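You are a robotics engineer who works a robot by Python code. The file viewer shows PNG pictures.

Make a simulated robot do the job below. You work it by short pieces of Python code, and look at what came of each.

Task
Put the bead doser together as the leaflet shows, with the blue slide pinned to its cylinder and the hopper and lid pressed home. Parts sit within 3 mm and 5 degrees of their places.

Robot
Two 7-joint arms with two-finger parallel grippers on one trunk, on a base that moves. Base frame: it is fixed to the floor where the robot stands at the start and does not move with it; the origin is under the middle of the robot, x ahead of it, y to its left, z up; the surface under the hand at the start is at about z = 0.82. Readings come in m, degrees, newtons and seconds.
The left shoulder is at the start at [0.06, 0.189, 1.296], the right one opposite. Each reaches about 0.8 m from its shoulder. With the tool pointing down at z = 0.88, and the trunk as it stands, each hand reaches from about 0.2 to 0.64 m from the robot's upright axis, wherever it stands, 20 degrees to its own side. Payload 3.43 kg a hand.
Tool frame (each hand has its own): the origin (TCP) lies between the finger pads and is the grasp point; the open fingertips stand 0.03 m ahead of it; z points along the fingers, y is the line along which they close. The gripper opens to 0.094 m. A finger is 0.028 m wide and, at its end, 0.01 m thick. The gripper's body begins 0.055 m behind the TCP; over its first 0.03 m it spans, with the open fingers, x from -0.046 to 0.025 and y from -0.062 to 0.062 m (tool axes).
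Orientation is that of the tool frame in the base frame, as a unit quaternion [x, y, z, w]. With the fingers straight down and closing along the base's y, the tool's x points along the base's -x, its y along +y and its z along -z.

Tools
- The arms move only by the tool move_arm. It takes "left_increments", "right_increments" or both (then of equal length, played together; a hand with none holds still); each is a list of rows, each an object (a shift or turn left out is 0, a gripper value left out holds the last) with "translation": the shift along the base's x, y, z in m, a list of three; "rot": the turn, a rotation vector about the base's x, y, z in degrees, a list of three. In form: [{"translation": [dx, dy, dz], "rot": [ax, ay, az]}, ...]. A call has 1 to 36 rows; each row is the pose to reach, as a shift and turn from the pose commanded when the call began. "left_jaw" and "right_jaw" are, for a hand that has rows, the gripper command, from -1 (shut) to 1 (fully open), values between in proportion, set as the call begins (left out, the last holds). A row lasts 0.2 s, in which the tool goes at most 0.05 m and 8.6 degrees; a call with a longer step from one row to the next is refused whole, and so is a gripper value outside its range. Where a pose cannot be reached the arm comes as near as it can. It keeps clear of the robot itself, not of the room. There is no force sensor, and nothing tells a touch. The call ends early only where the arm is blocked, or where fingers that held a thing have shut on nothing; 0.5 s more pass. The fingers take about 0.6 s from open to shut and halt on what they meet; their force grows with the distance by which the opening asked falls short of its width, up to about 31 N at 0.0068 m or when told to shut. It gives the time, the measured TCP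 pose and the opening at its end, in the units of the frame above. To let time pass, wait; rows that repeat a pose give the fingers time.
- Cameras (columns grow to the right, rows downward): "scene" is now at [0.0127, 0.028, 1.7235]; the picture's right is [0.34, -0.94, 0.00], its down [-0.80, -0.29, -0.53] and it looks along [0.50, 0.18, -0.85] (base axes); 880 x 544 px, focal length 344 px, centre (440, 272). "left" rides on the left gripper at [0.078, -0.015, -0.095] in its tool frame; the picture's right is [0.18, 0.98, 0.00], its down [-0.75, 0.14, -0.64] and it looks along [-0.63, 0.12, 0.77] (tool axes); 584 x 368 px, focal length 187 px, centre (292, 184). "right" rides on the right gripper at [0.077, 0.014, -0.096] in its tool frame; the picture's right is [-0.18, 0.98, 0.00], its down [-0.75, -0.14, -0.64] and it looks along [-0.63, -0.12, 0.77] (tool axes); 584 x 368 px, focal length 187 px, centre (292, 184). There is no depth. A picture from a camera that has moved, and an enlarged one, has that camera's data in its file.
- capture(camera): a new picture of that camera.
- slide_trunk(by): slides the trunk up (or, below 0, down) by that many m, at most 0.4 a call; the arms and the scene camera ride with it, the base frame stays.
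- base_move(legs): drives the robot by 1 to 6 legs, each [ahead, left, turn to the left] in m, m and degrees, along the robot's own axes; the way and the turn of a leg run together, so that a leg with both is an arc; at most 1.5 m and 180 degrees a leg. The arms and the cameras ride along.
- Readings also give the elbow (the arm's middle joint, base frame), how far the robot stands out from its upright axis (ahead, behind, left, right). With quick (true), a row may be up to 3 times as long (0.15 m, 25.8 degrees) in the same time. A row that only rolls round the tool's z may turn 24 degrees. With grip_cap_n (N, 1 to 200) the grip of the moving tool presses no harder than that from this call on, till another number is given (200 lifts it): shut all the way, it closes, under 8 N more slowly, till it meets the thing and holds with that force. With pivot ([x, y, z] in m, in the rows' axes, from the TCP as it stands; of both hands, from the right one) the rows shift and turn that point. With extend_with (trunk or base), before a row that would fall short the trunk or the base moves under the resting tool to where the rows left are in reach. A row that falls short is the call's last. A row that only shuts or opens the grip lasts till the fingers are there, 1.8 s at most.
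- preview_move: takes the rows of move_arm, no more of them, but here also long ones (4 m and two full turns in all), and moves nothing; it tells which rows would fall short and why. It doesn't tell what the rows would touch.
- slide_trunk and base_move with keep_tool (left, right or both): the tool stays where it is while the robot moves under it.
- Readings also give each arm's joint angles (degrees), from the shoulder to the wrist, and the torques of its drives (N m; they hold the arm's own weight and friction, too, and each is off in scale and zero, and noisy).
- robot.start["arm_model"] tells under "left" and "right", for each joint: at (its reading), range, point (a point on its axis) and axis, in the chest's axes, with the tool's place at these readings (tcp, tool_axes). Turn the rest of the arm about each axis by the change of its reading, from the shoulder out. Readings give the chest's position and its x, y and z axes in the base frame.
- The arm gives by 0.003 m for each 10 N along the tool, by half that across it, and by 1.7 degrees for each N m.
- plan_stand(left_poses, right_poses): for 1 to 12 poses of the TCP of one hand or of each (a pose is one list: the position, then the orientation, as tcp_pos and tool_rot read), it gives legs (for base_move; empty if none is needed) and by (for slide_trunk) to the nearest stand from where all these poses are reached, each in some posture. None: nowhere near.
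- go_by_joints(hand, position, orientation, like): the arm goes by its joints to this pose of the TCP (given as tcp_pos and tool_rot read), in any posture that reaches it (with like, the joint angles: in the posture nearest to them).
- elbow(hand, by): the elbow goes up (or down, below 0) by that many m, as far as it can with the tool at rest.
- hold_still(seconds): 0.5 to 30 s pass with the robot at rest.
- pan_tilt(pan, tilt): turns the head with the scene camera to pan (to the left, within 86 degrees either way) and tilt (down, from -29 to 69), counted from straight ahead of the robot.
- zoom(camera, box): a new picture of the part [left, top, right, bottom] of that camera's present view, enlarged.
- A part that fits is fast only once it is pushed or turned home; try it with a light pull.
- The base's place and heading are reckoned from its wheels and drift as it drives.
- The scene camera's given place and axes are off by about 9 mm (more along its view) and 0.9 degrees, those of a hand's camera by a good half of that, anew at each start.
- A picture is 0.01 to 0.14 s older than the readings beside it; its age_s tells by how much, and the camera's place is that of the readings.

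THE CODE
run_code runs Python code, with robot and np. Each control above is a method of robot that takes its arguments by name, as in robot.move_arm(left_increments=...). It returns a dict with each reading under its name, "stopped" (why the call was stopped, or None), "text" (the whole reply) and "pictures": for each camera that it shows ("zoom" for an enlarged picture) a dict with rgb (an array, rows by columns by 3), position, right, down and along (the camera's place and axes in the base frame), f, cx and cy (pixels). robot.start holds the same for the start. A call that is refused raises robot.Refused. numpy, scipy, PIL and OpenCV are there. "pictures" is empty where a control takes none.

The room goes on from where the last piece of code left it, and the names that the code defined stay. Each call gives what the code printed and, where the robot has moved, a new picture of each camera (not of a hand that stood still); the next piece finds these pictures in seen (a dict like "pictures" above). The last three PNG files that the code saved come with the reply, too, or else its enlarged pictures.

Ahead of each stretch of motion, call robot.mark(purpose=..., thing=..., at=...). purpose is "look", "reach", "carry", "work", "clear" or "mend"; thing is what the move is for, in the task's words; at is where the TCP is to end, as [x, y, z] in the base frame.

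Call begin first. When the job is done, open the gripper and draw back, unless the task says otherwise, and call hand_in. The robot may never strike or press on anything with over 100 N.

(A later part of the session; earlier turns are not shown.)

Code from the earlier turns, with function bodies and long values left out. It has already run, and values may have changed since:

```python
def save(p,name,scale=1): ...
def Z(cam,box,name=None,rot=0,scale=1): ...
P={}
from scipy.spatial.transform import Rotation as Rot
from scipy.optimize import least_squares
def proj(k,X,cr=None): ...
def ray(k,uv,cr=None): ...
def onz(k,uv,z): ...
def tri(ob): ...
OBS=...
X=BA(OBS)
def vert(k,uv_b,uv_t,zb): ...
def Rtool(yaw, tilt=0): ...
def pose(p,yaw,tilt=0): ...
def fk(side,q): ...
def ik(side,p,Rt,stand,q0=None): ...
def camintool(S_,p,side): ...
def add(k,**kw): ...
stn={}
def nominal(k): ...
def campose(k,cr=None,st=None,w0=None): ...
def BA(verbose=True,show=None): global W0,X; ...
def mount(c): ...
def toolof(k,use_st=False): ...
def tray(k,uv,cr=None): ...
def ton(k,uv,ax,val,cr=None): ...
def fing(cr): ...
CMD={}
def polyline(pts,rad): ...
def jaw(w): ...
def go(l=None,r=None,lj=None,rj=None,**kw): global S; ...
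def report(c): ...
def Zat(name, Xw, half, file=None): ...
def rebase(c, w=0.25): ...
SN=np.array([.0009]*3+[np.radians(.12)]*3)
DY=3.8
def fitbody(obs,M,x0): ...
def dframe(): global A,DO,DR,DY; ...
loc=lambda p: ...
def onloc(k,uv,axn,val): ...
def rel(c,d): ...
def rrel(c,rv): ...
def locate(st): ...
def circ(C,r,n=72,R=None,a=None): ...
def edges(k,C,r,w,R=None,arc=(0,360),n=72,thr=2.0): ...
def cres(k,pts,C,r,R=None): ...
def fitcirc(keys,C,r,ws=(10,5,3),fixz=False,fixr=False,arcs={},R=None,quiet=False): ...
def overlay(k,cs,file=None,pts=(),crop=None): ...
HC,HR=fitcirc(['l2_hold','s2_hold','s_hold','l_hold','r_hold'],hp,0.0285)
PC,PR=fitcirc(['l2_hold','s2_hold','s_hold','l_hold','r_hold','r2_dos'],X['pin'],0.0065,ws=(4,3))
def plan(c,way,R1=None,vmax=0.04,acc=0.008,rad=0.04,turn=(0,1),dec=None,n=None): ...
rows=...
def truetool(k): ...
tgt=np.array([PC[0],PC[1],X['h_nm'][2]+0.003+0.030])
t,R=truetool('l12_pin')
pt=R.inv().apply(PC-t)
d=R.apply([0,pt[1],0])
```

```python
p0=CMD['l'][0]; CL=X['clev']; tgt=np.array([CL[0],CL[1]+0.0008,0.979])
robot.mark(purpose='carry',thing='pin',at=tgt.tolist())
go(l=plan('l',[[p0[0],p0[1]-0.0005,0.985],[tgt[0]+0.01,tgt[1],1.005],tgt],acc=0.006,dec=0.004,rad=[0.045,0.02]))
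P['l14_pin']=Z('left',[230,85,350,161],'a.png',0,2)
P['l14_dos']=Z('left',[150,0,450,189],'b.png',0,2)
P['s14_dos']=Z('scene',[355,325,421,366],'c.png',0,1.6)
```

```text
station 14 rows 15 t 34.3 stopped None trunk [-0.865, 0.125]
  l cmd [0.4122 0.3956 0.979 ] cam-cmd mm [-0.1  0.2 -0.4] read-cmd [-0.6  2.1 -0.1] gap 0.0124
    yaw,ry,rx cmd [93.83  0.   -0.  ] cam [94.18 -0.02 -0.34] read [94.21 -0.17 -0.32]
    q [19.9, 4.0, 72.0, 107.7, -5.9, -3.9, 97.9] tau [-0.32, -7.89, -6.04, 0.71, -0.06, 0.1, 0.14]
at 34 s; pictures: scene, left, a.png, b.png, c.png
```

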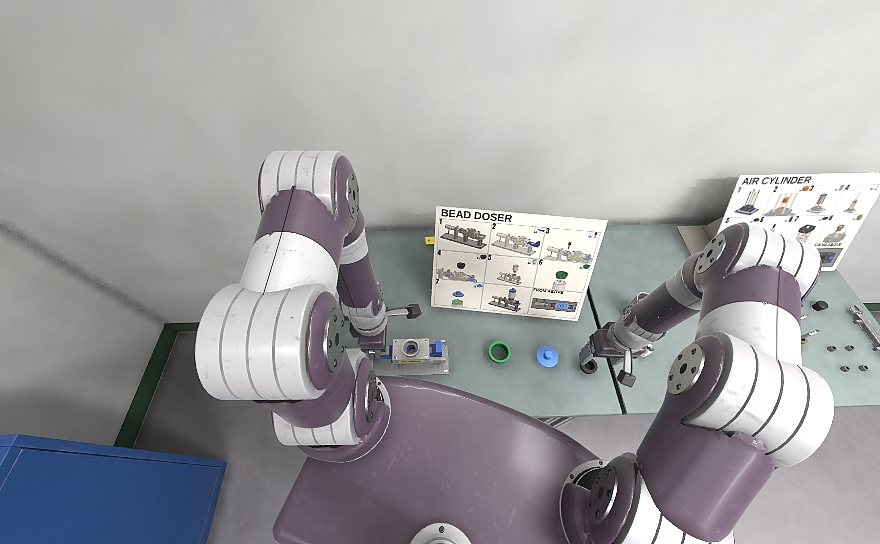

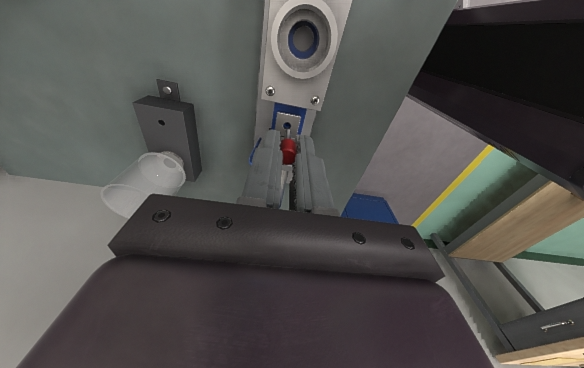

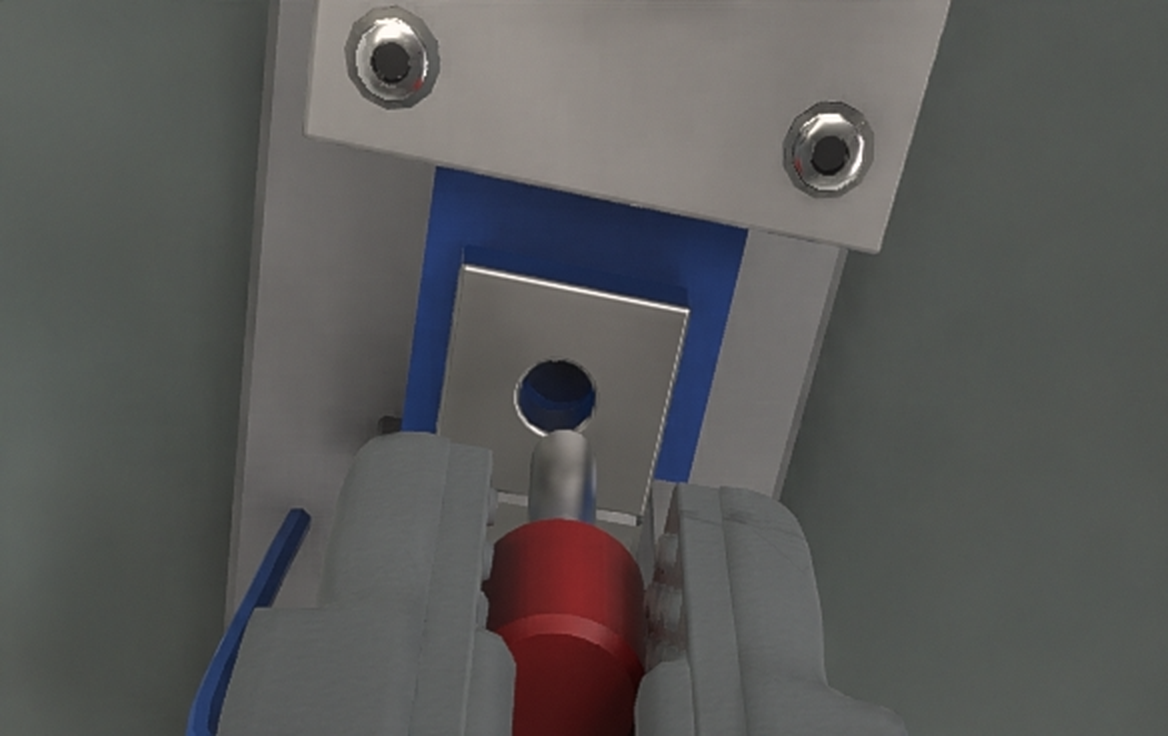

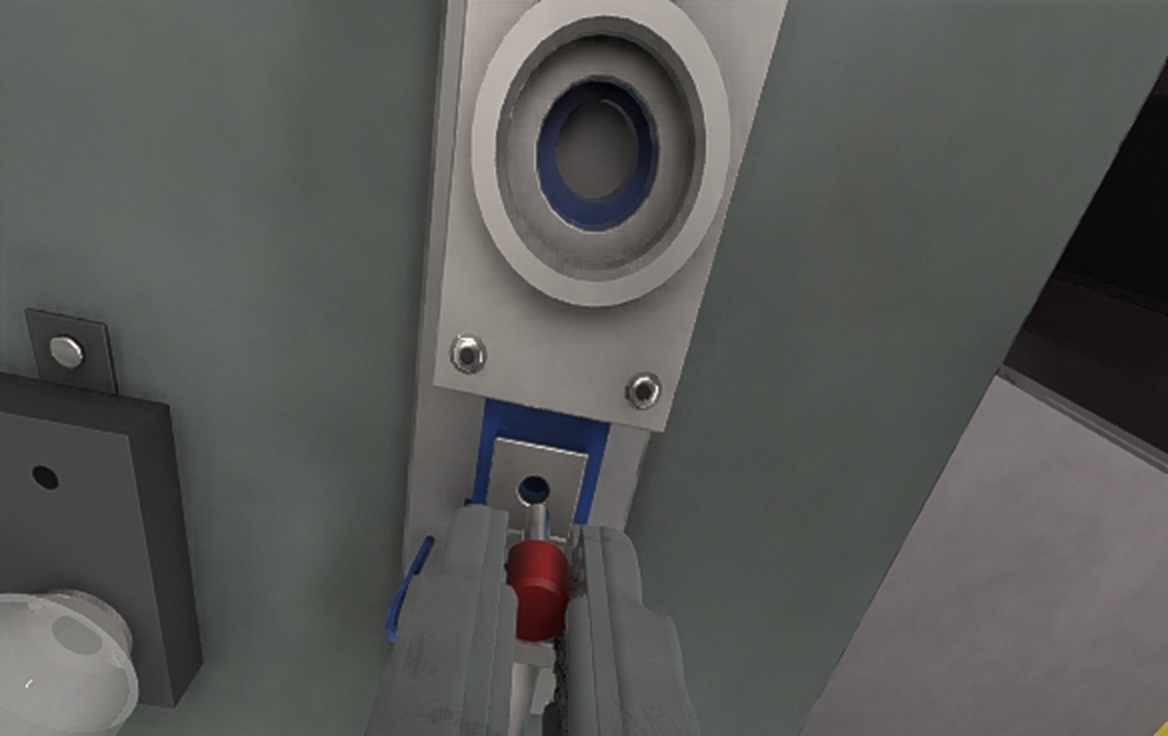

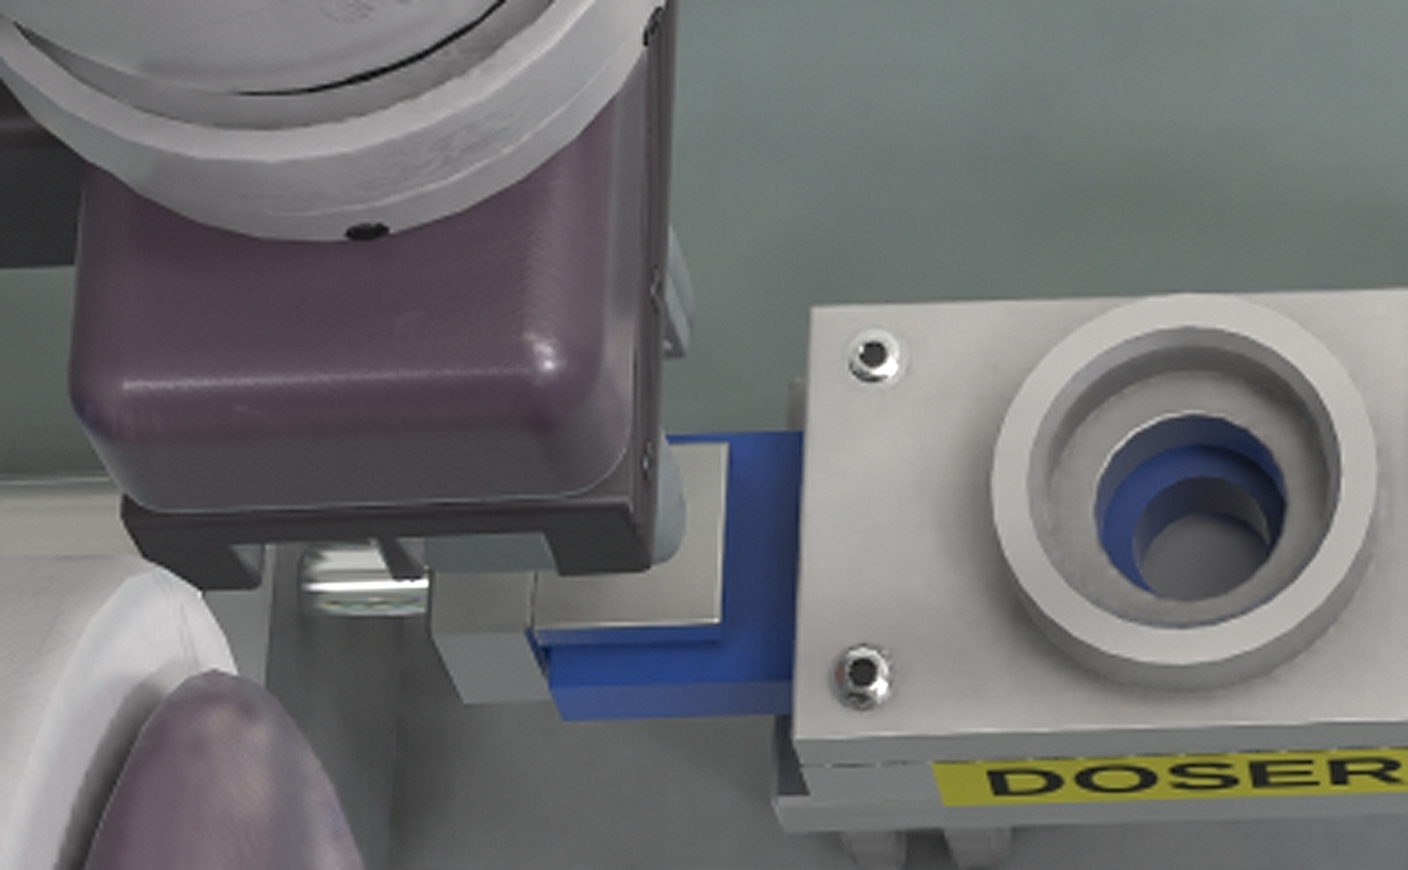

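```python
add('l14_pin',sc_fp=(390,63),sc_np=(830,155),tp_fp=(303,135),tp_np=(880,253),clev=(555.5,397.5),cl_fm=(462,264),cl_nm=(691,310))
add('l14_dos',h_scr=(66,352),h_nm=(128,435),h_nm_b=(168,405),h_np=(175,707),h_np_b=(203,660))
BA(show=['clev','pin']); dframe()
t,R=truetool('l14_pin'); CL=X['clev']
print('hole in tool',R.inv().apply(CL-t)*1000, R.inv().apply(onz('l14_pin',(555.5,397.5),CL[2])-t)*1000)
t12,R12=toolof('l12_pin',True); PC,PR=fitcirc(['l2_hold','s2_hold','s_hold','l_hold','r_hold','r2_dos','l11_pin','l12_pin'],X['pin'],0.007,ws=(4,3))
pt=R12.T@(PC-t12); pa=R12.T@np.array([0,0,-1]); print(pt*1000,pa)
cs=[(t+R.apply(pt+pa*d),r) for d,r in ((0,.007),(0.0155,.007),(0.040,.003),(0.043,.002))]
overlay('l14_pin',cs+[(CL,.0037)],'a.png')
print('tip offset',loc(t+R.apply(pt+pa*0.043))-loc(CL))
print(ton('l14_pin',(531,462),2,0.056),ton('l14_pin',(594,462),2,0.056))
```

```text
s [-1.54 -6.64 -2.11] [0.05 0.49 0.29] sd [1.19 1.15 1.17] [0.09 0.09 0.1 ]
l [3.16 6.75 1.45] [-0.08  0.23  0.08] sd [0.22 0.24 0.41] [0.08 0.07 0.07]
r [-2.81  2.53  6.82] [-0.31  0.5  -0.03] sd [0.29 0.28 0.42] [0.1  0.09 0.08]
W0 [-0.001  -0.0037 -0.0008] cost 181.5068963918669
r2 [-0.31  0.8   0.45] [ 0.01 -0.07 -0.06]
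r3 [-0.61  0.04  0.05] [0.09 0.04 0.04]
r4 [-0.37  0.47 -0.15] [0.05 0.04 0.04]
s [-0.12 -0.02 -0.01] [ 0.01  0.01 -0.02]
s2 [ 0.11 -0.02 -0.18] [ 0.03 -0.01 -0.05]
s3 [-0.03 -0.04  0.09] [-0.02 -0.    0.  ]
s6 [-0.    0.01  0.1 ] [-0.01 -0.01  0.  ]
s7 [0.18 0.09 0.11] [-0.02  0.01  0.04]
clev [0.4125 0.395  0.9077] s_dos 1.7
pin [0.559  0.4537 0.8652] l7_sl 3.6
doser [0.4167 0.33   0.9111] 3.821597428598125
tool [0.4113 0.3968 0.9783] -cmd [-0.83  1.12 -0.66] ypr [94.13 -0.15 -0.23]
hole in tool [ 1.5243 -0.8773 70.6359] [ 1.6308 -0.9924 70.6366]
circle [0.5591 0.4537 0.8654] r 7.03 {'l2_hold': (63, 0.2), 's2_hold': (72, 1.3), 's_hold': (72, 0.8), 'l_hold': (72, 0.5), 'r_hold': (72, 0.3), 'r2_dos': (72, 0.3), 'l11_pin': (71, 0.2), 'l12_pin': (66, 0.5)}
[ 1.3554  0.023  17.2525] [-0.0001  0.0037  1.    ]
tip offset [-1.   0.2 10.3]
[ 0.0014 -0.003   0.056 ] [0.0024 0.0027 0.056 ]
at 34 s; pictures: a.png
```

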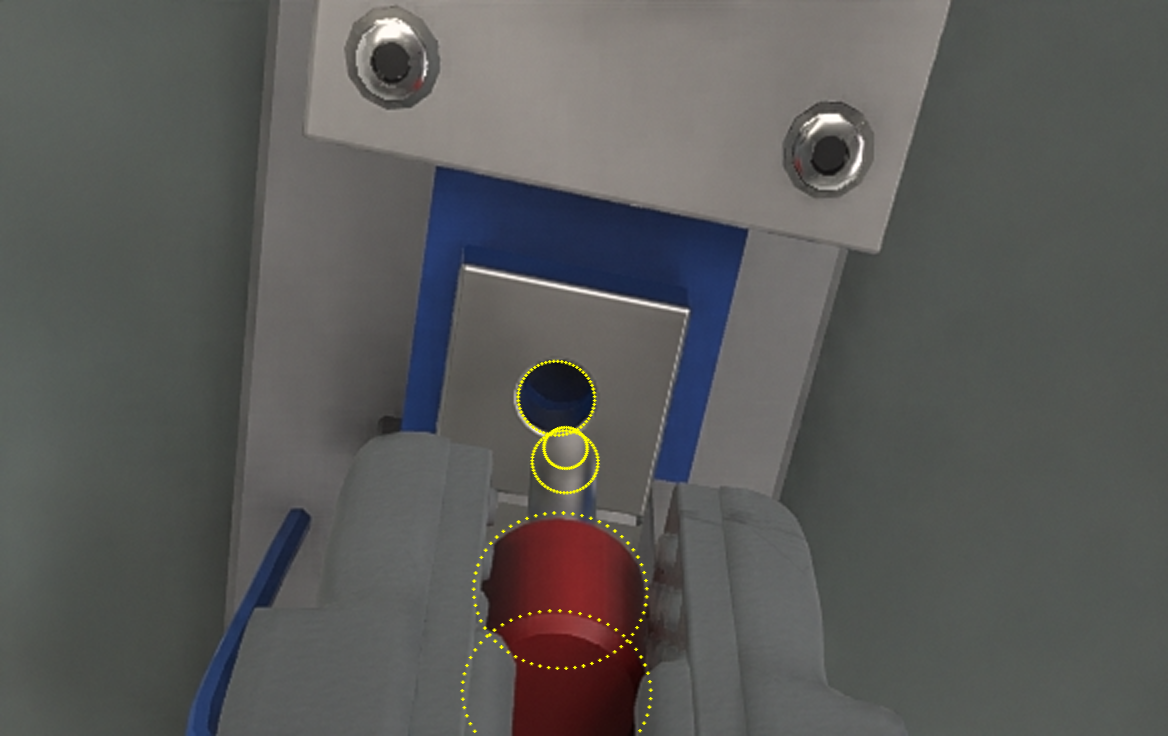

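```python
tgt=rel('l',[0.8,-0.5,-14])
robot.mark(purpose='work',thing='pin',at=tgt.tolist())
go(l=plan('l',[rel('l',[0.8,-0.5,-5]),tgt],acc=0.003,dec=0.0015,rad=0.002))
P['l15_pin']=Z('left',[230,85,350,161],'a.png',0,2)
```

```text
station 15 rows 6 t 35.5 stopped None trunk [-0.865, 0.125]
  l cmd [0.413  0.3952 0.965 ] cam-cmd mm [-1.1  0.9 -0.1] read-cmd [-0.7  1.2  0.4] gap 0.0124
    yaw,ry,rx cmd [93.83  0.   -0.  ] cam [94.03 -0.1  -0.35] read [94.21 -0.17 -0.32]
    q [19.7, 6.3, 73.9, 104.6, -4.4, -5.1, 96.6] tau [-0.26, -7.15, -5.6, 0.5, -0.07, 0.02, 0.15]
at 36 s; pictures: scene, left, a.png
```

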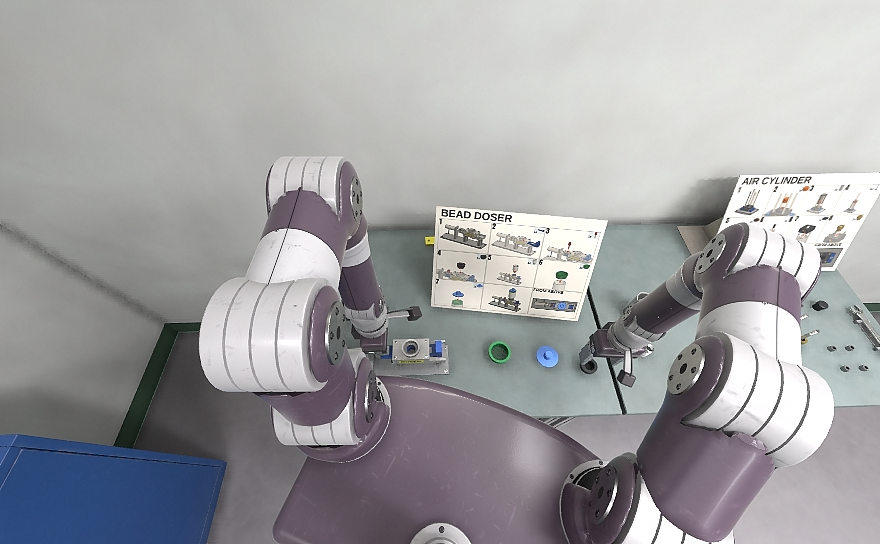

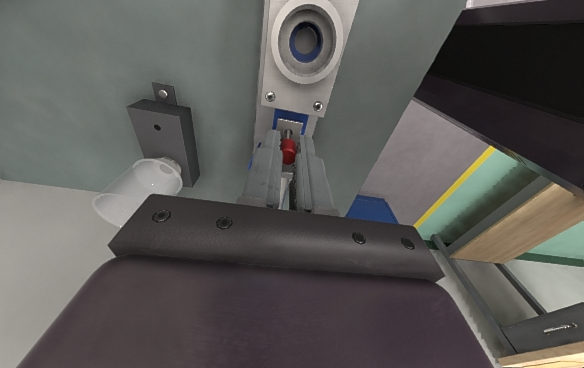

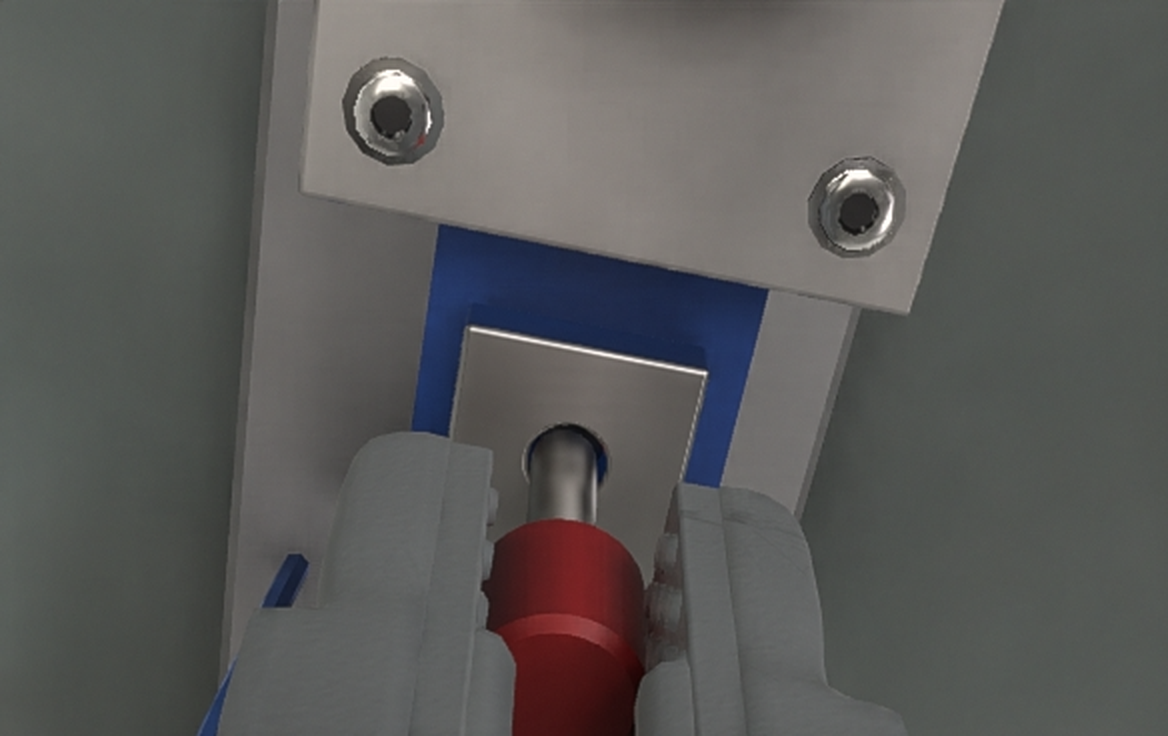

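```python
add('l15_pin',sc_fp=(391,116),sc_np=(858,213),tp_fp=(299,191),tp_np=(910,315),clev=(565,461),cl_fm=(468,325),cl_nm=(710,372))
locate('l15'); t,R=truetool('l15_pin'); h=R.inv().apply(CL-t)*1000; print(h)
tgt=rel('l',[-0.2,0,-(h[2]-32.8+0.4)])
robot.mark(purpose='work',thing='pin',at=tgt.tolist())
go(l=plan('l',[tgt],acc=0.002,dec=0.001,vmax=0.004))
P['l16_pin']=Z('left',[230,95,350,171],'a.png',0,2)
```

```text
l15 [0.72 0.23 0.31] [ 0.06 -0.09  0.13] rms 1.3
tool [0.4125 0.3964 0.9653] -cmd [-0.44  1.2   0.26] ypr [94.16 -0.19 -0.29]
[ 1.0574  0.3162 57.5512]
station 16 rows 10 t 37.8 stopped None trunk [-0.865, 0.125]
  l cmd [0.4128 0.3952 0.9398] cam-cmd mm [-0.7  2.4 -0.1] read-cmd [0.4 1.9 0.1] gap 0.0124
    yaw,ry,rx cmd [93.83  0.   -0.  ] cam [94.03 -0.13 -0.3 ] read [94.21 -0.17 -0.32]
    q [19.7, 11.7, 76.6, 99.1, -2.9, -7.7, 95.0] tau [-0.45, -7.66, -5.87, 0.42, -0.05, -0.02, 0.13]
at 38 s; pictures: scene, left, a.png
```

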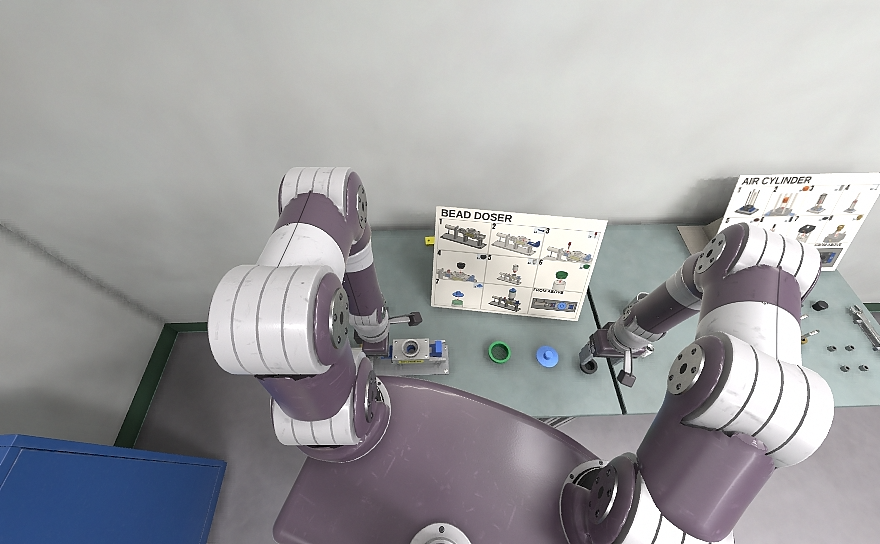

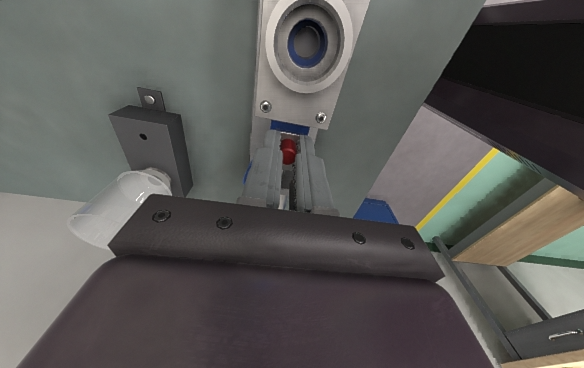

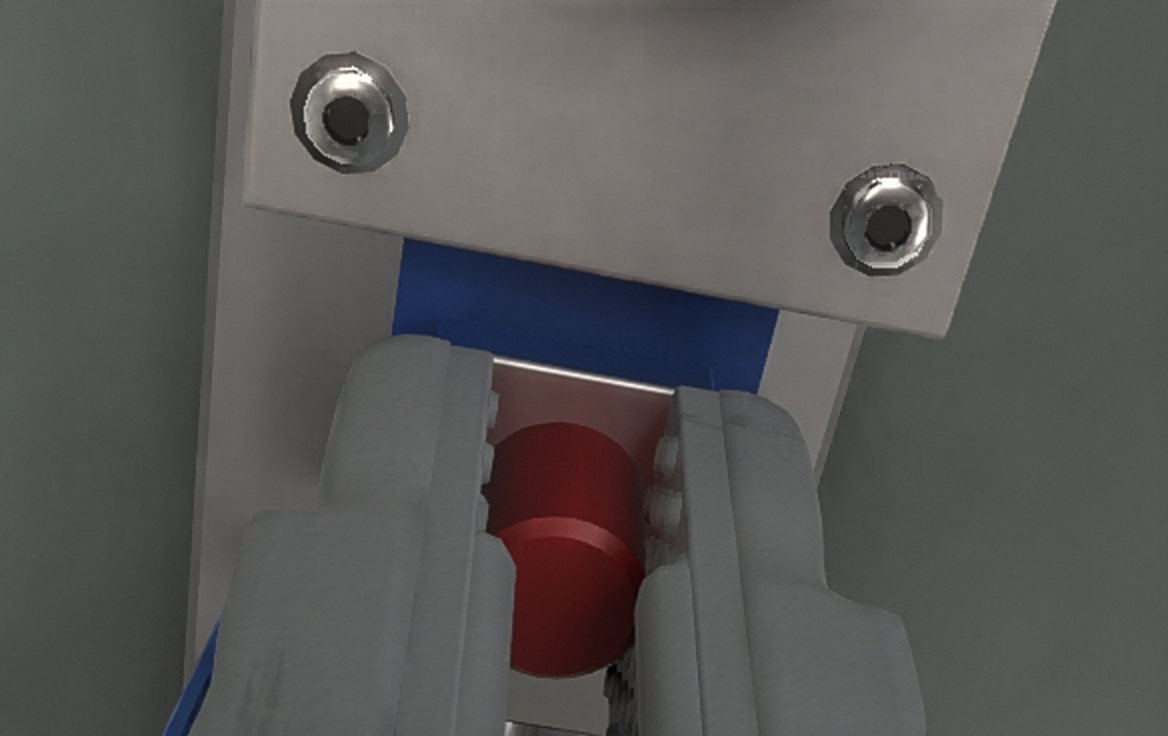

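```python
add('l16_pin',sc_fp=(347,120),sc_np=(887,229),tp_fp=(243,204),tp_np=(947,339))
locate('l16'); t,R=truetool('l16_pin'); print(R.inv().apply(CL-t)*1000)
report('r')
Zat('r16_ring',X['ring'],55,'a.png')
Zat('r16_lid',X['lid'],60,'b.png')
Zat('r16_sv',X['sieve'],75,'c.png')
for k,n in [('r16_ring','ring'),('r16_lid','lid'),('r16_sv','sieve'),('r16_all','leaf')]: print(n,X[n],proj(k,X[n]))
```

```text
l16 [-0.25 -1.01  0.07] [-0.03 -0.05  0.12] rms 0.96
tool [0.4118 0.3965 0.9398] -cmd [-1.01  1.31 -0.07] ypr [94.15 -0.18 -0.32]
[ 1.3323 -0.5282 32.0703]
  r cmd [ 0.414 -0.131  0.92 ] cam-cmd mm [-2.1 -0.7  2.5] read-cmd [-2.6  0.2  2. ] gap 0.066
    yaw,ry,rx cmd [0. 0. 0.] cam [-0.04  0.09  0.15] read [-0.11  0.11  0.11]
    q [10.3, 49.5, 29.0, 95.4, 1.5, 6.0, -29.4] tau [-0.1, -10.13, -4.65, -1.17, -0.06, 0.1, -0.02]
ring [ 0.4137 -0.1302  0.8401] [583.8464 366.0385]
lid [ 0.4378 -0.0285  0.8451] [581.0696 367.5137]
sieve [0.4407 0.1013 0.8417] [894.6866 366.7063]
leaf [ 0.5454 -0.129   0.8235] [621.321  411.6505]
at 38 s; pictures: a.png, b.png, c.png
```

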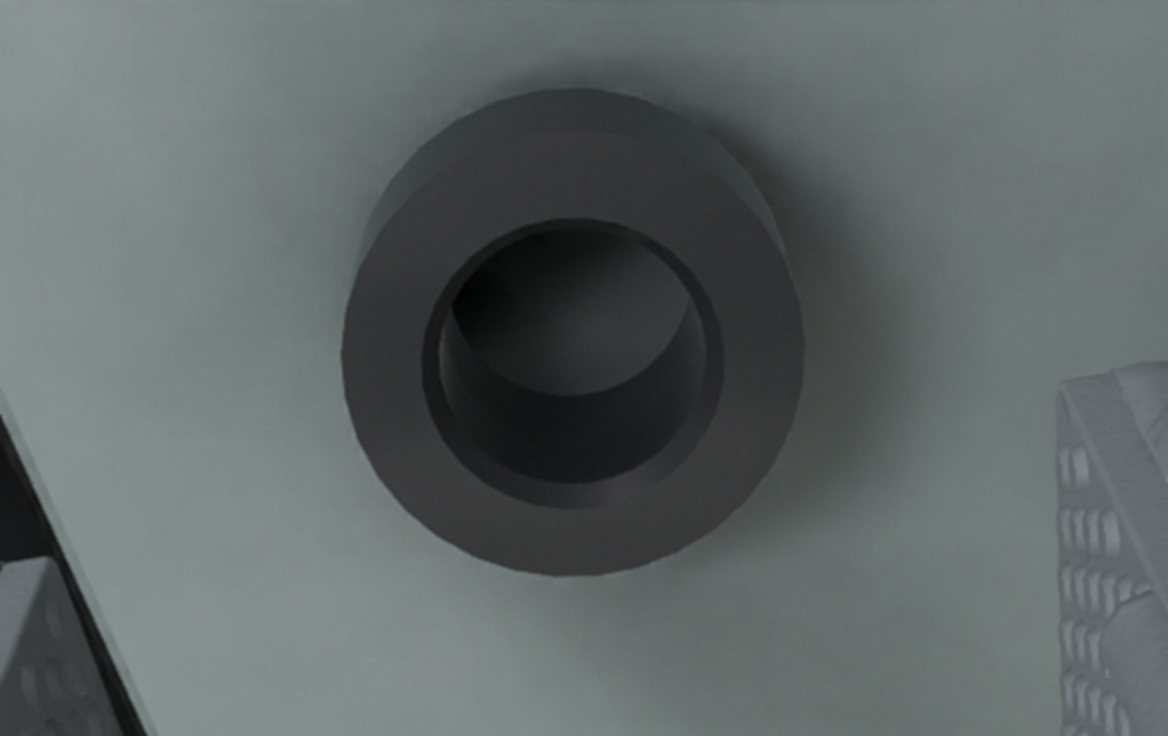

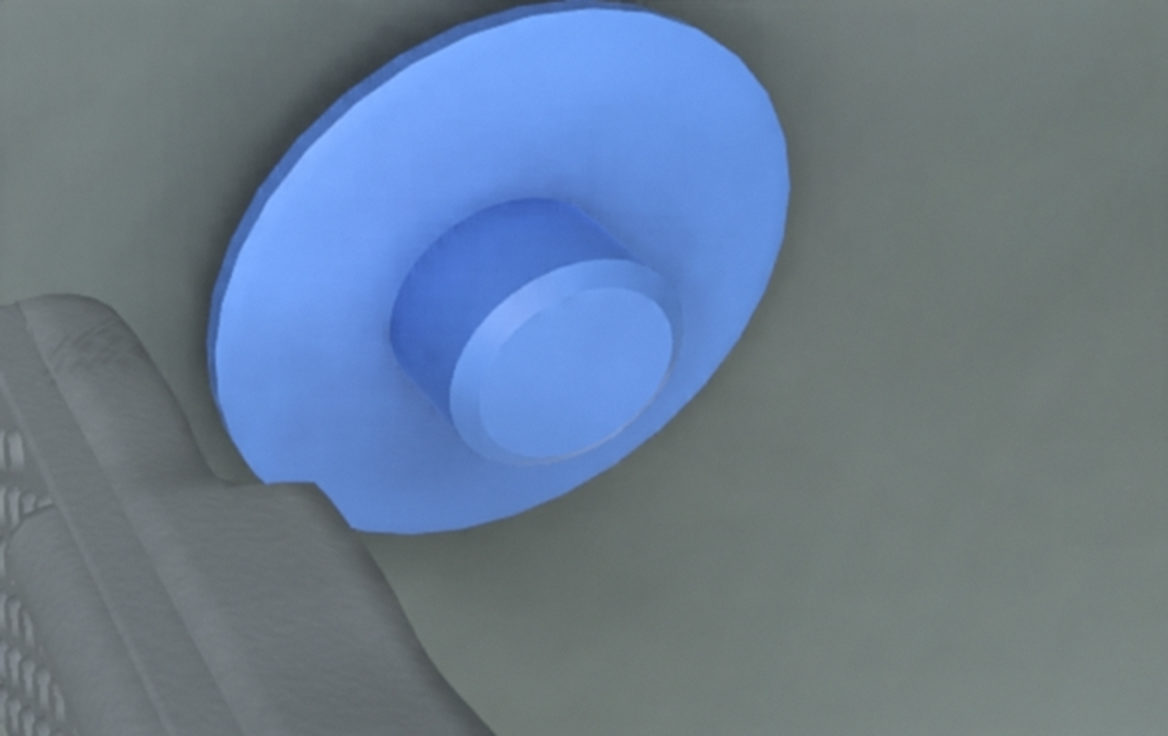

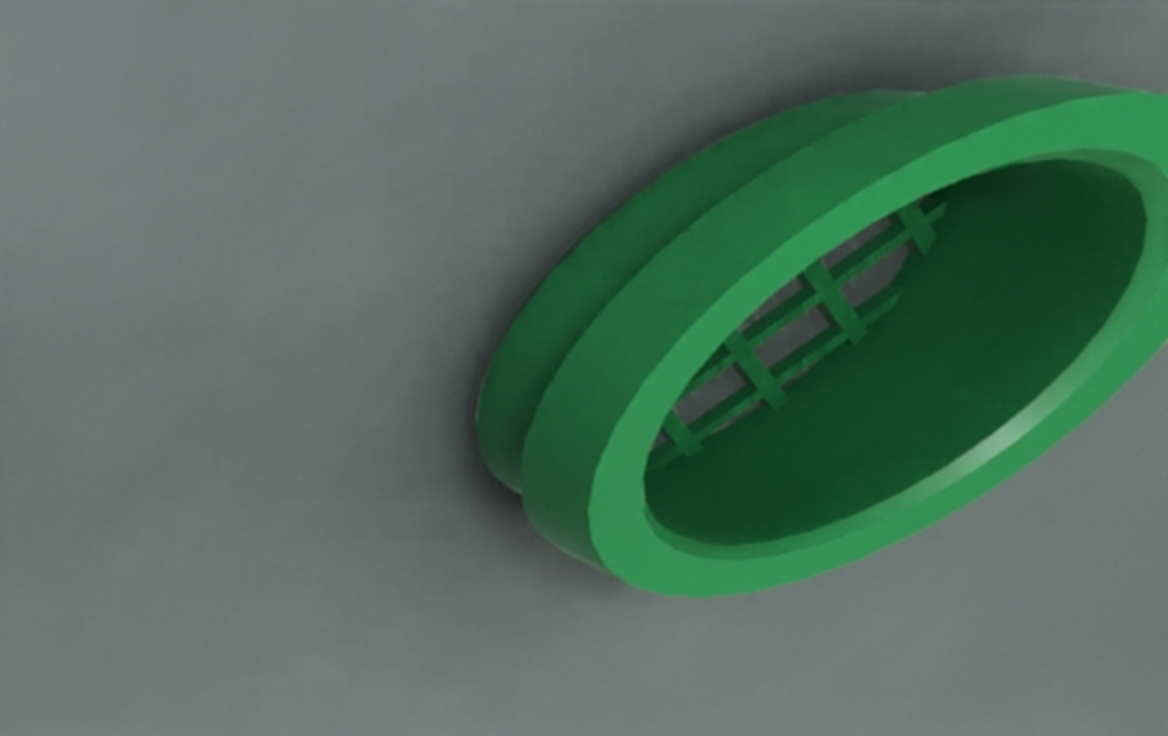

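```python
KS=['s_par','l_par','r_par','s2_par','r2_par']
RC,RR=fitcirc(KS,X['ring'],0.0225); RCi,RRi=fitcirc(KS,RC,0.0145,ws=(5,3))
SVC,SVR=fitcirc(KS+['l2_par'],X['sieve'],0.029); SVi=fitcirc(KS+['l2_par'],SVC,0.0238,ws=(4,3))
LK,LKR=fitcirc(KS+['l2_par'],X['lid']-[0,0,0.0015],0.011,ws=(4,3))
LD,LDR=fitcirc(KS+['l2_par'],X['lid']-[0,0,0.017],0.029)
BC,BR_=fitcirc(['s_dos','l_dos','r_dos','l2_dos','s2_dos','l6_sl','l7_sl','l9_sl','l14_dos'],DO+[0,0,0.01],0.0215)
BCi=fitcirc(['s_dos','l_dos','r_dos','l2_dos','s2_dos','l6_sl','l7_sl','l9_sl','l14_dos'],BC,0.0178,ws=(4,3)); print(loc(BC))
def locate_circ(st,items,ws=(20,8,3)):
    # items: (picture, centre, radius[, arc])
    ob=[(k,n,uv) for n in OBS if n in X for k,uv in OBS[n].items() if k.split('_')[0]==st]; x=stn.get(st,np.zeros(6))
    for w in ws:
        E=[(it[0],edges(it[0],it[1],it[2],w,arc=it[3] if len(it)>3 else (0,360)),it[1],it[2]) for it in items]
        def f(x):
            stn[st]=x; return np.concatenate([x/SN]+[(proj(k,X[n])-uv)/1.2 for k,n,uv in ob]+[cres(k,e,C,r)/3 for k,e,C,r in E if len(e)])
        s=least_squares(f,x,x_scale=0.001,loss='soft_l1'); x=s.x; stn[st]=x
    print(st,np.round(x[:3]*1000,2),np.round(np.degrees(x[3:]),2),[(len(e),round(float(np.median(abs(cres(k,e,C,r)))),1)) for k,e,C,r in E if len(e)])
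locate_circ('r16',[('r16_ring',RC,RR,(-120,120)),('r16_lid',LD,LDR,(0,160)),('r16_sv',SVC,SVR,(-40,40))])
overlay('r16_ring',[(RC,RR),(RCi,RRi),(RC-[0,0,0.012],RR)],'a.png')
overlay('l_par',[(RC,RR),(RC-[0,0,0.012],RR),(RC-[0,0,0.0215],0.016),(LD,LDR),(SVC,SVR)],'b.png')
overlay('r16_sv',[(SVC,SVR),(SVC-[0,0,0.01],SVR),(SVC-[0,0,0.022],0.026)],'c.png')
```

```text
circle [ 0.4136 -0.1301  0.8404] r 20.96 {'s_par': (68, 0.2), 'l_par': (69, 0.7), 'r_par': (69, 1.2), 's2_par': (69, 0.8), 'r2_par': (71, 0.5)}
circle [ 0.4136 -0.1301  0.8406] r 13.68 {'s_par': (72, 0.2), 'l_par': (66, 0.9), 'r_par': (72, 1.2), 's2_par': (72, 0.9), 'r2_par': (72, 0.6)}
circle [0.4413 0.1012 0.8422] r 28.97 {'s_par': (72, 0.5), 'l_par': (72, 0.5), 'r_par': (72, 0.8), 's2_par': (72, 0.7), 'r2_par': (72, 0.5), 'l2_par': (71, 0.3)}
circle [0.4413 0.1011 0.8423] r 23.61 {'s_par': (71, 0.5), 'l_par': (61, 0.7), 'r_par': (59, 1.0), 's2_par': (66, 1.0), 'r2_par': (68, 0.5), 'l2_par': (66, 0.5)}
circle [ 0.4383 -0.0284  0.8433] r 10.97 {'s_par': (51, 0.4), 'l_par': (59, 1.0), 'r_par': (58, 1.2), 's2_par': (55, 0.7), 'r2_par': (56, 0.9), 'l2_par': (58, 0.9)}
circle [ 0.4384 -0.0285  0.8262] r 29.01 {'s_par': (72, 0.5), 'l_par': (72, 0.5), 'r_par': (72, 0.5), 's2_par': (72, 1.0), 'r2_par': (72, 0.6), 'l2_par': (65, 0.5)}
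circle [0.4168 0.3301 0.9212] r 22.0 {'s_dos': (72, 0.5), 'l_dos': (71, 0.8), 'r_dos': (70, 1.3), 'l2_dos': (72, 0.2), 's2_dos': (71, 0.5), 'l6_sl': (51, 0.2), 'l7_sl': (65, 0.3), 'l9_sl': (70, 0.5), 'l14_dos': (60, 0.3)}
circle [0.4168 0.3301 0.9212] r 17.9 {'s_dos': (72, 0.5), 'l_dos': (72, 0.8), 'r_dos': (54, 1.5), 'l2_dos': (72, 0.3), 's2_dos': (72, 0.3), 'l6_sl': (61, 0.2), 'l7_sl': (64, 0.5), 'l9_sl': (60, 0.5), 'l14_dos': (72, 0.3)}
[ 0.1  0.1 10.1]
r16 [ 0.05  0.94 -0.97] [ 0.05 -0.09 -0.06] [(72, 0.4), (72, 0.3), (72, 0.5)]
at 38 s; pictures: a.png, b.png, c.png
```

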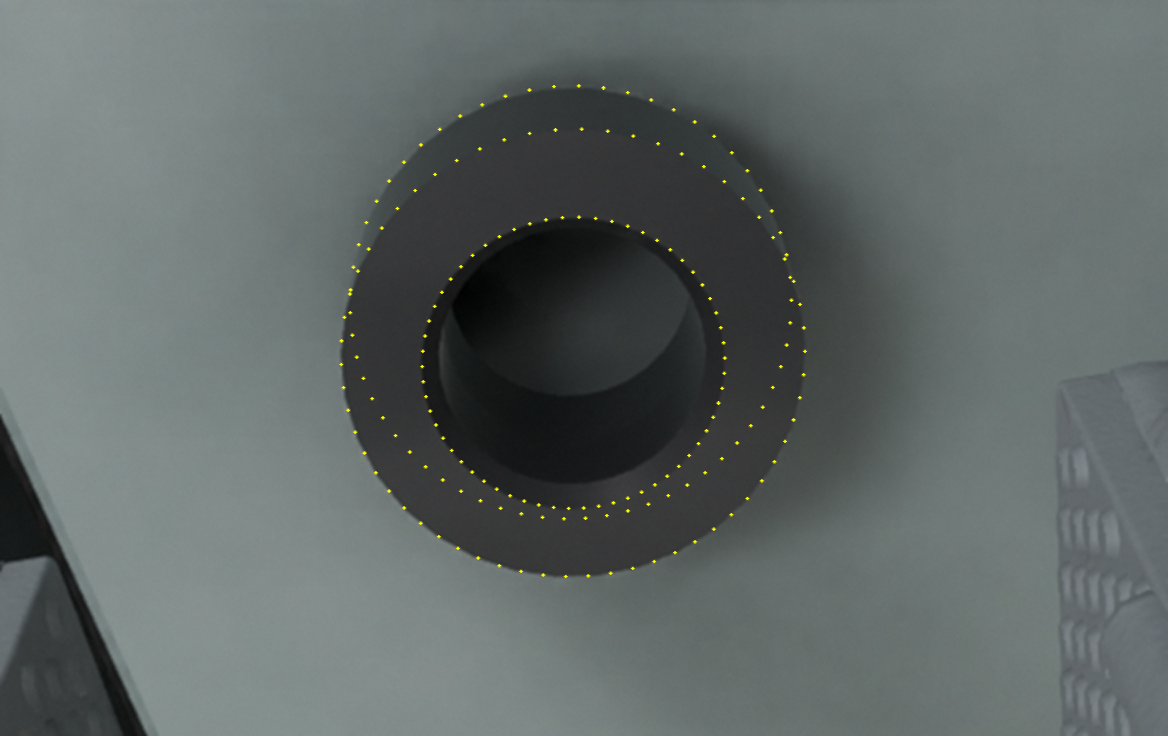

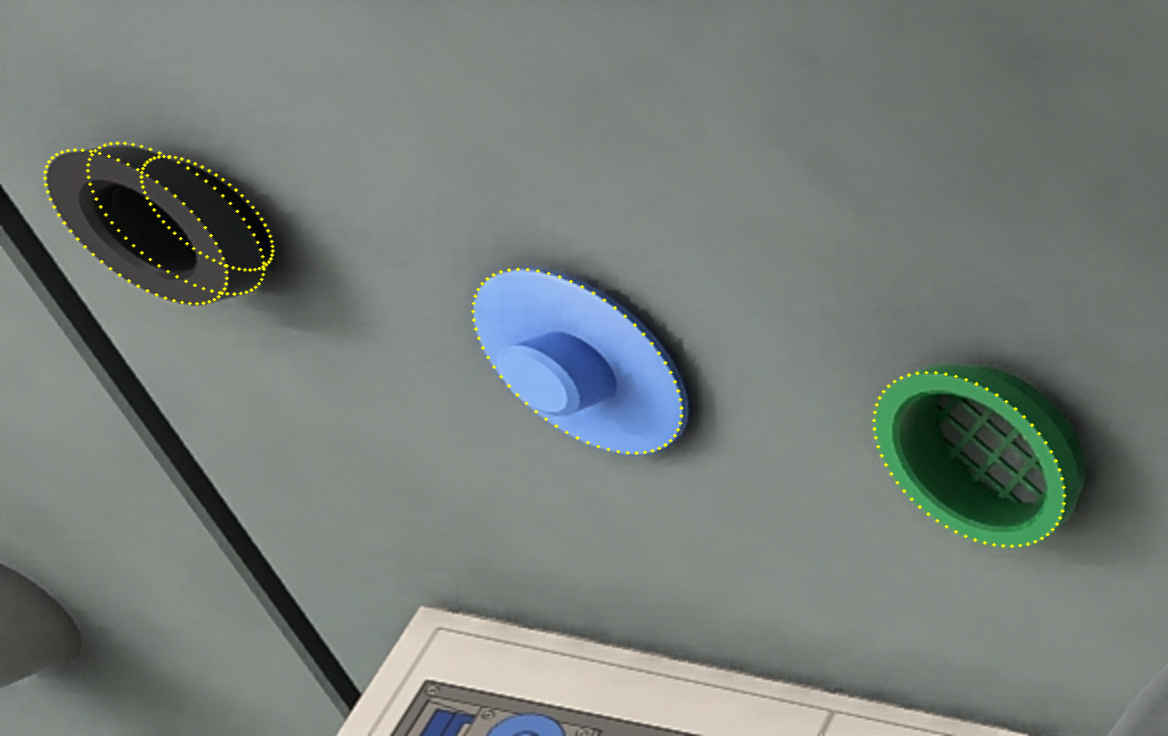

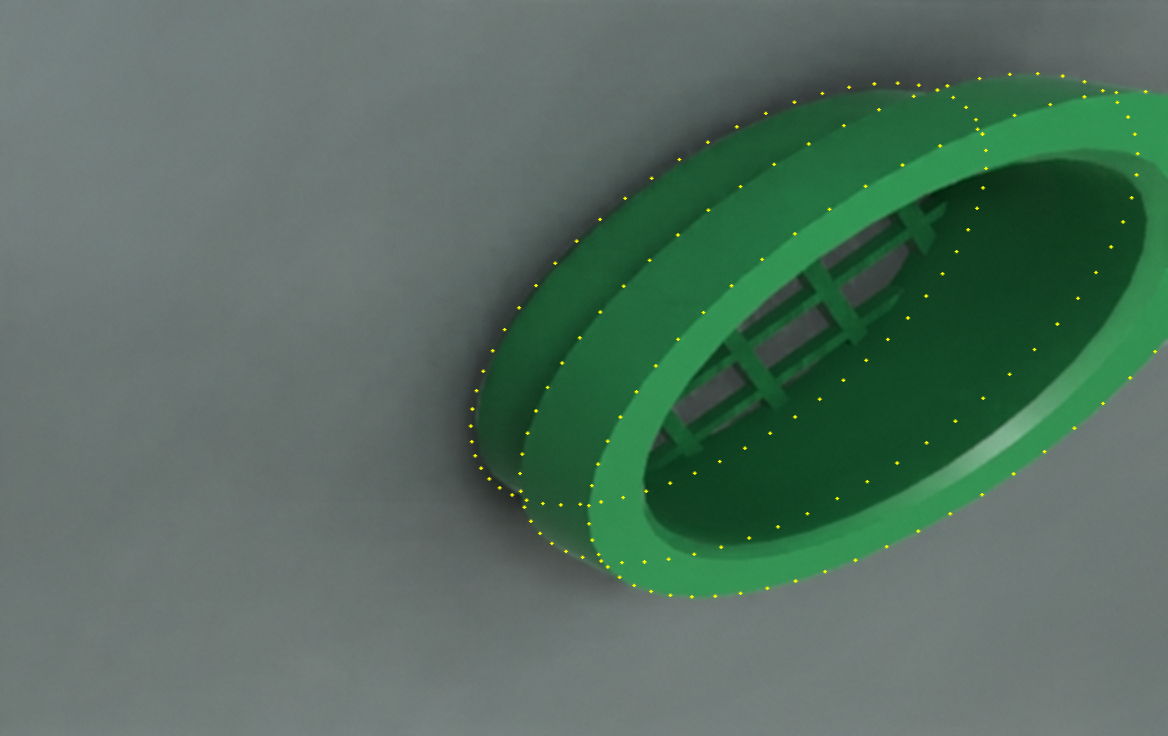

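```python
t,R=truetool('r16_ring'); CMD['r']=(t,R)
HC,HR=fitcirc(['l2_hold','s2_hold','s_hold','l_hold','r_hold'],HC,HR,ws=(4,3))
p0=CMD['l'][0]; tl=np.array([HC[0],HC[1],0.998]); tr=RC+[0,0,0.020]
lr=[dict(translation=[0,0,0])]+plan('l',[p0+[0,0,0.06],tl+[-0.01,-0.01,0.012],tl],rad=0.035,acc=0.008,dec=0.006)
rr=plan('r',[tr+[0,0,0.03],tr],Rtool(0),acc=0.004,dec=0.002)
pv=robot.preview_move(left_increments=lr,right_increments=rr+[rr[-1]]*(len(lr)-len(rr)))['text']; print(len(lr),len(rr),pv)
if 'every row is in reach' in pv:
    robot.mark(purpose='reach',thing='black ring',at=tr.tolist())
    go(l=lr,r=rr,lj=jaw(0.08))
    P['r17_ring']=Z('right',[215,95,375,196],'a.png',0,2)
    P['l17_hop']=Z('left',[180,55,400,194],'b.png',0,2)
    P['s17_dos']=Z('scene',[362,325,450,380],'c.png',0,1.6)
```

```text
tool [ 0.4121 -0.1307  0.9217] -cmd [-1.89  0.25  1.67] ypr [-0.1   0.    0.21]
circle [0.5552 0.5116 0.9355] r 28.96 {'l2_hold': (72, 0.2), 's2_hold': (72, 0.5), 's_hold': (72, 0.5), 'l_hold': (72, 0.8), 'r_hold': (61, 0.5)}
13 10 left hand would fall short: row 9, 10, 11, 12, 13 (row 9: the arm can't take that pose from this posture; short by 0.024 m and 0.0 degrees; another posture of the arm reaches the last pose; with extend_with the robot looks for a place from which the rows are in reach)
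at 38 s; pictures: scene
```

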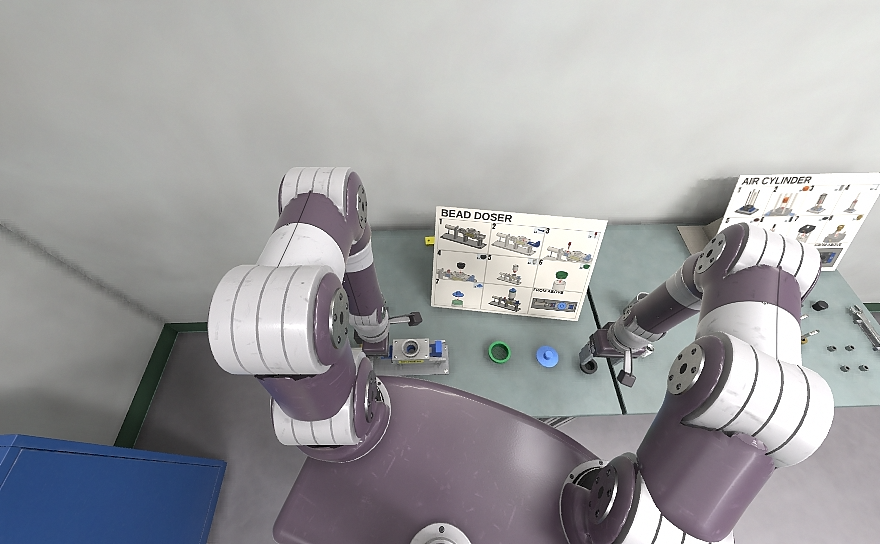

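```python
for rx in (0,0.2,0.4):
  for vm in (0.04,0.025):
    lr=[dict(translation=[0,0,0])]+plan('l',[p0+[0,0,0.06],tl+[-0.01,-0.01,0.012],tl],Rot.from_rotvec([rx,0.1,0],degrees=True)*CMD['l'][1],turn=(0,0.25),rad=0.035,acc=0.008,dec=0.006,vmax=vm)
    print(rx,vm,len(lr),robot.preview_move(left_increments=lr)['text'][:150])
```

```text
0 0.04 13 left hand would fall short: row 9 (row 9: the arm can't take that pose from this posture; short by 0.025 m and 0.0 degrees; another posture of the arm
0 0.025 14 left hand would fall short: row 10 (row 10: the arm can't take that pose from this posture; short by 0.022 m and 0.0 degrees; another posture of the a
0.2 0.04 13 every row is in reach
0.2 0.025 14 every row is in reach
0.4 0.04 13 every row is in reach
0.4 0.025 14 every row is in reach
at 38 s; pictures: scene
```

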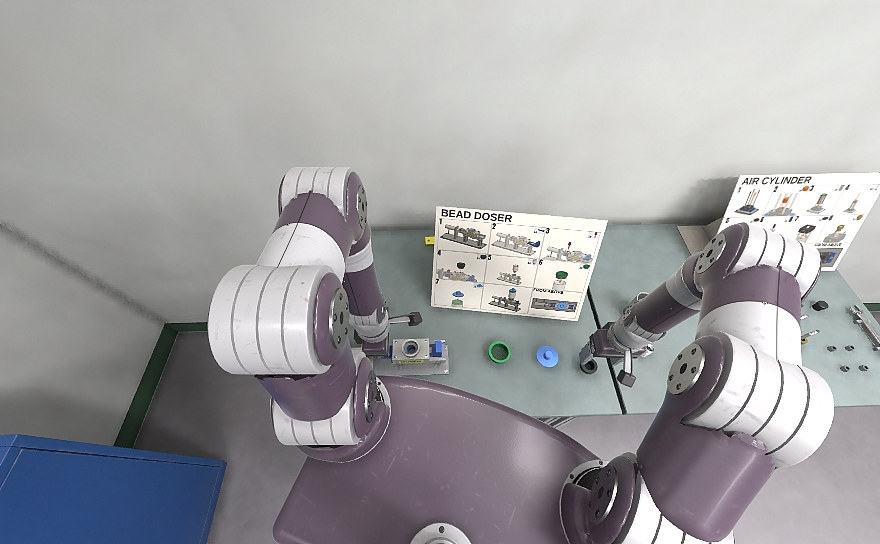

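```python
CMD['l']=(CMD['l'][0]+[-0.0005,0.001,0],Rot.from_rotvec([-0.32,-0.12,0.3],degrees=True)*Rtool(DY+90)); p0=CMD['l'][0]
lr=[dict(translation=[0,0,0])]+plan('l',[p0+[0,0,0.06],tl+[-0.01,-0.01,0.012],tl],Rtool(DY+90.3),turn=(0,0.25),rad=0.035,acc=0.008,dec=0.006,vmax=0.03)
pv=robot.preview_move(left_increments=lr,right_increments=rr+[rr[-1]]*(len(lr)-len(rr)))['text']; print(len(lr),len(rr),pv)
if 'every row is in reach' in pv:
    robot.mark(purpose='reach',thing='black ring',at=tr.tolist())
    go(l=lr,r=rr,lj=jaw(0.08))
    P['r17_ring']=Z('right',[215,95,375,196],'a.png',0,2)
    P['l17_hop']=Z('left',[180,55,400,194],'b.png',0,2)
    P['s17_dos']=Z('scene',[362,325,450,380],'c.png',0,1.6)
```

```text
14 10 every row is in reach
station 17 rows 14 t 41.5 stopped None trunk [-0.865, 0.125]
  l cmd [0.5552 0.5116 0.998 ] cam-cmd mm [-0.3  0.3 -1.1] read-cmd [ 1.1 -1.4 -0.2] gap 0.0794
    yaw,ry,rx cmd [94.12  0.   -0.  ] cam [94.05 -0.09  0.14] read [94.13 -0.08  0.08]
    q [37.4, 40.1, 21.6, 105.0, -0.2, 13.1, 74.6] tau [0.13, -13.21, -7.29, -1.02, -0.1, 0.04, 0.18]
  r cmd [ 0.4136 -0.1301  0.8604] cam-cmd mm [ 0.8 -1.7 -1.2] read-cmd [ 0.4 -1.7  0.5] gap 0.066
    yaw,ry,rx cmd [0. 0. 0.] cam [0.01 0.03 0.1 ] read [-0.11  0.11  0.11]
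    q [10.4, 60.9, 29.6, 86.0, 2.6, 3.4, -30.6] tau [-0.12, -10.36, -4.68, -0.94, -0.03, 0.08, -0.06]
at 42 s; pictures: scene, right, left, a.png, b.png, c.png
```

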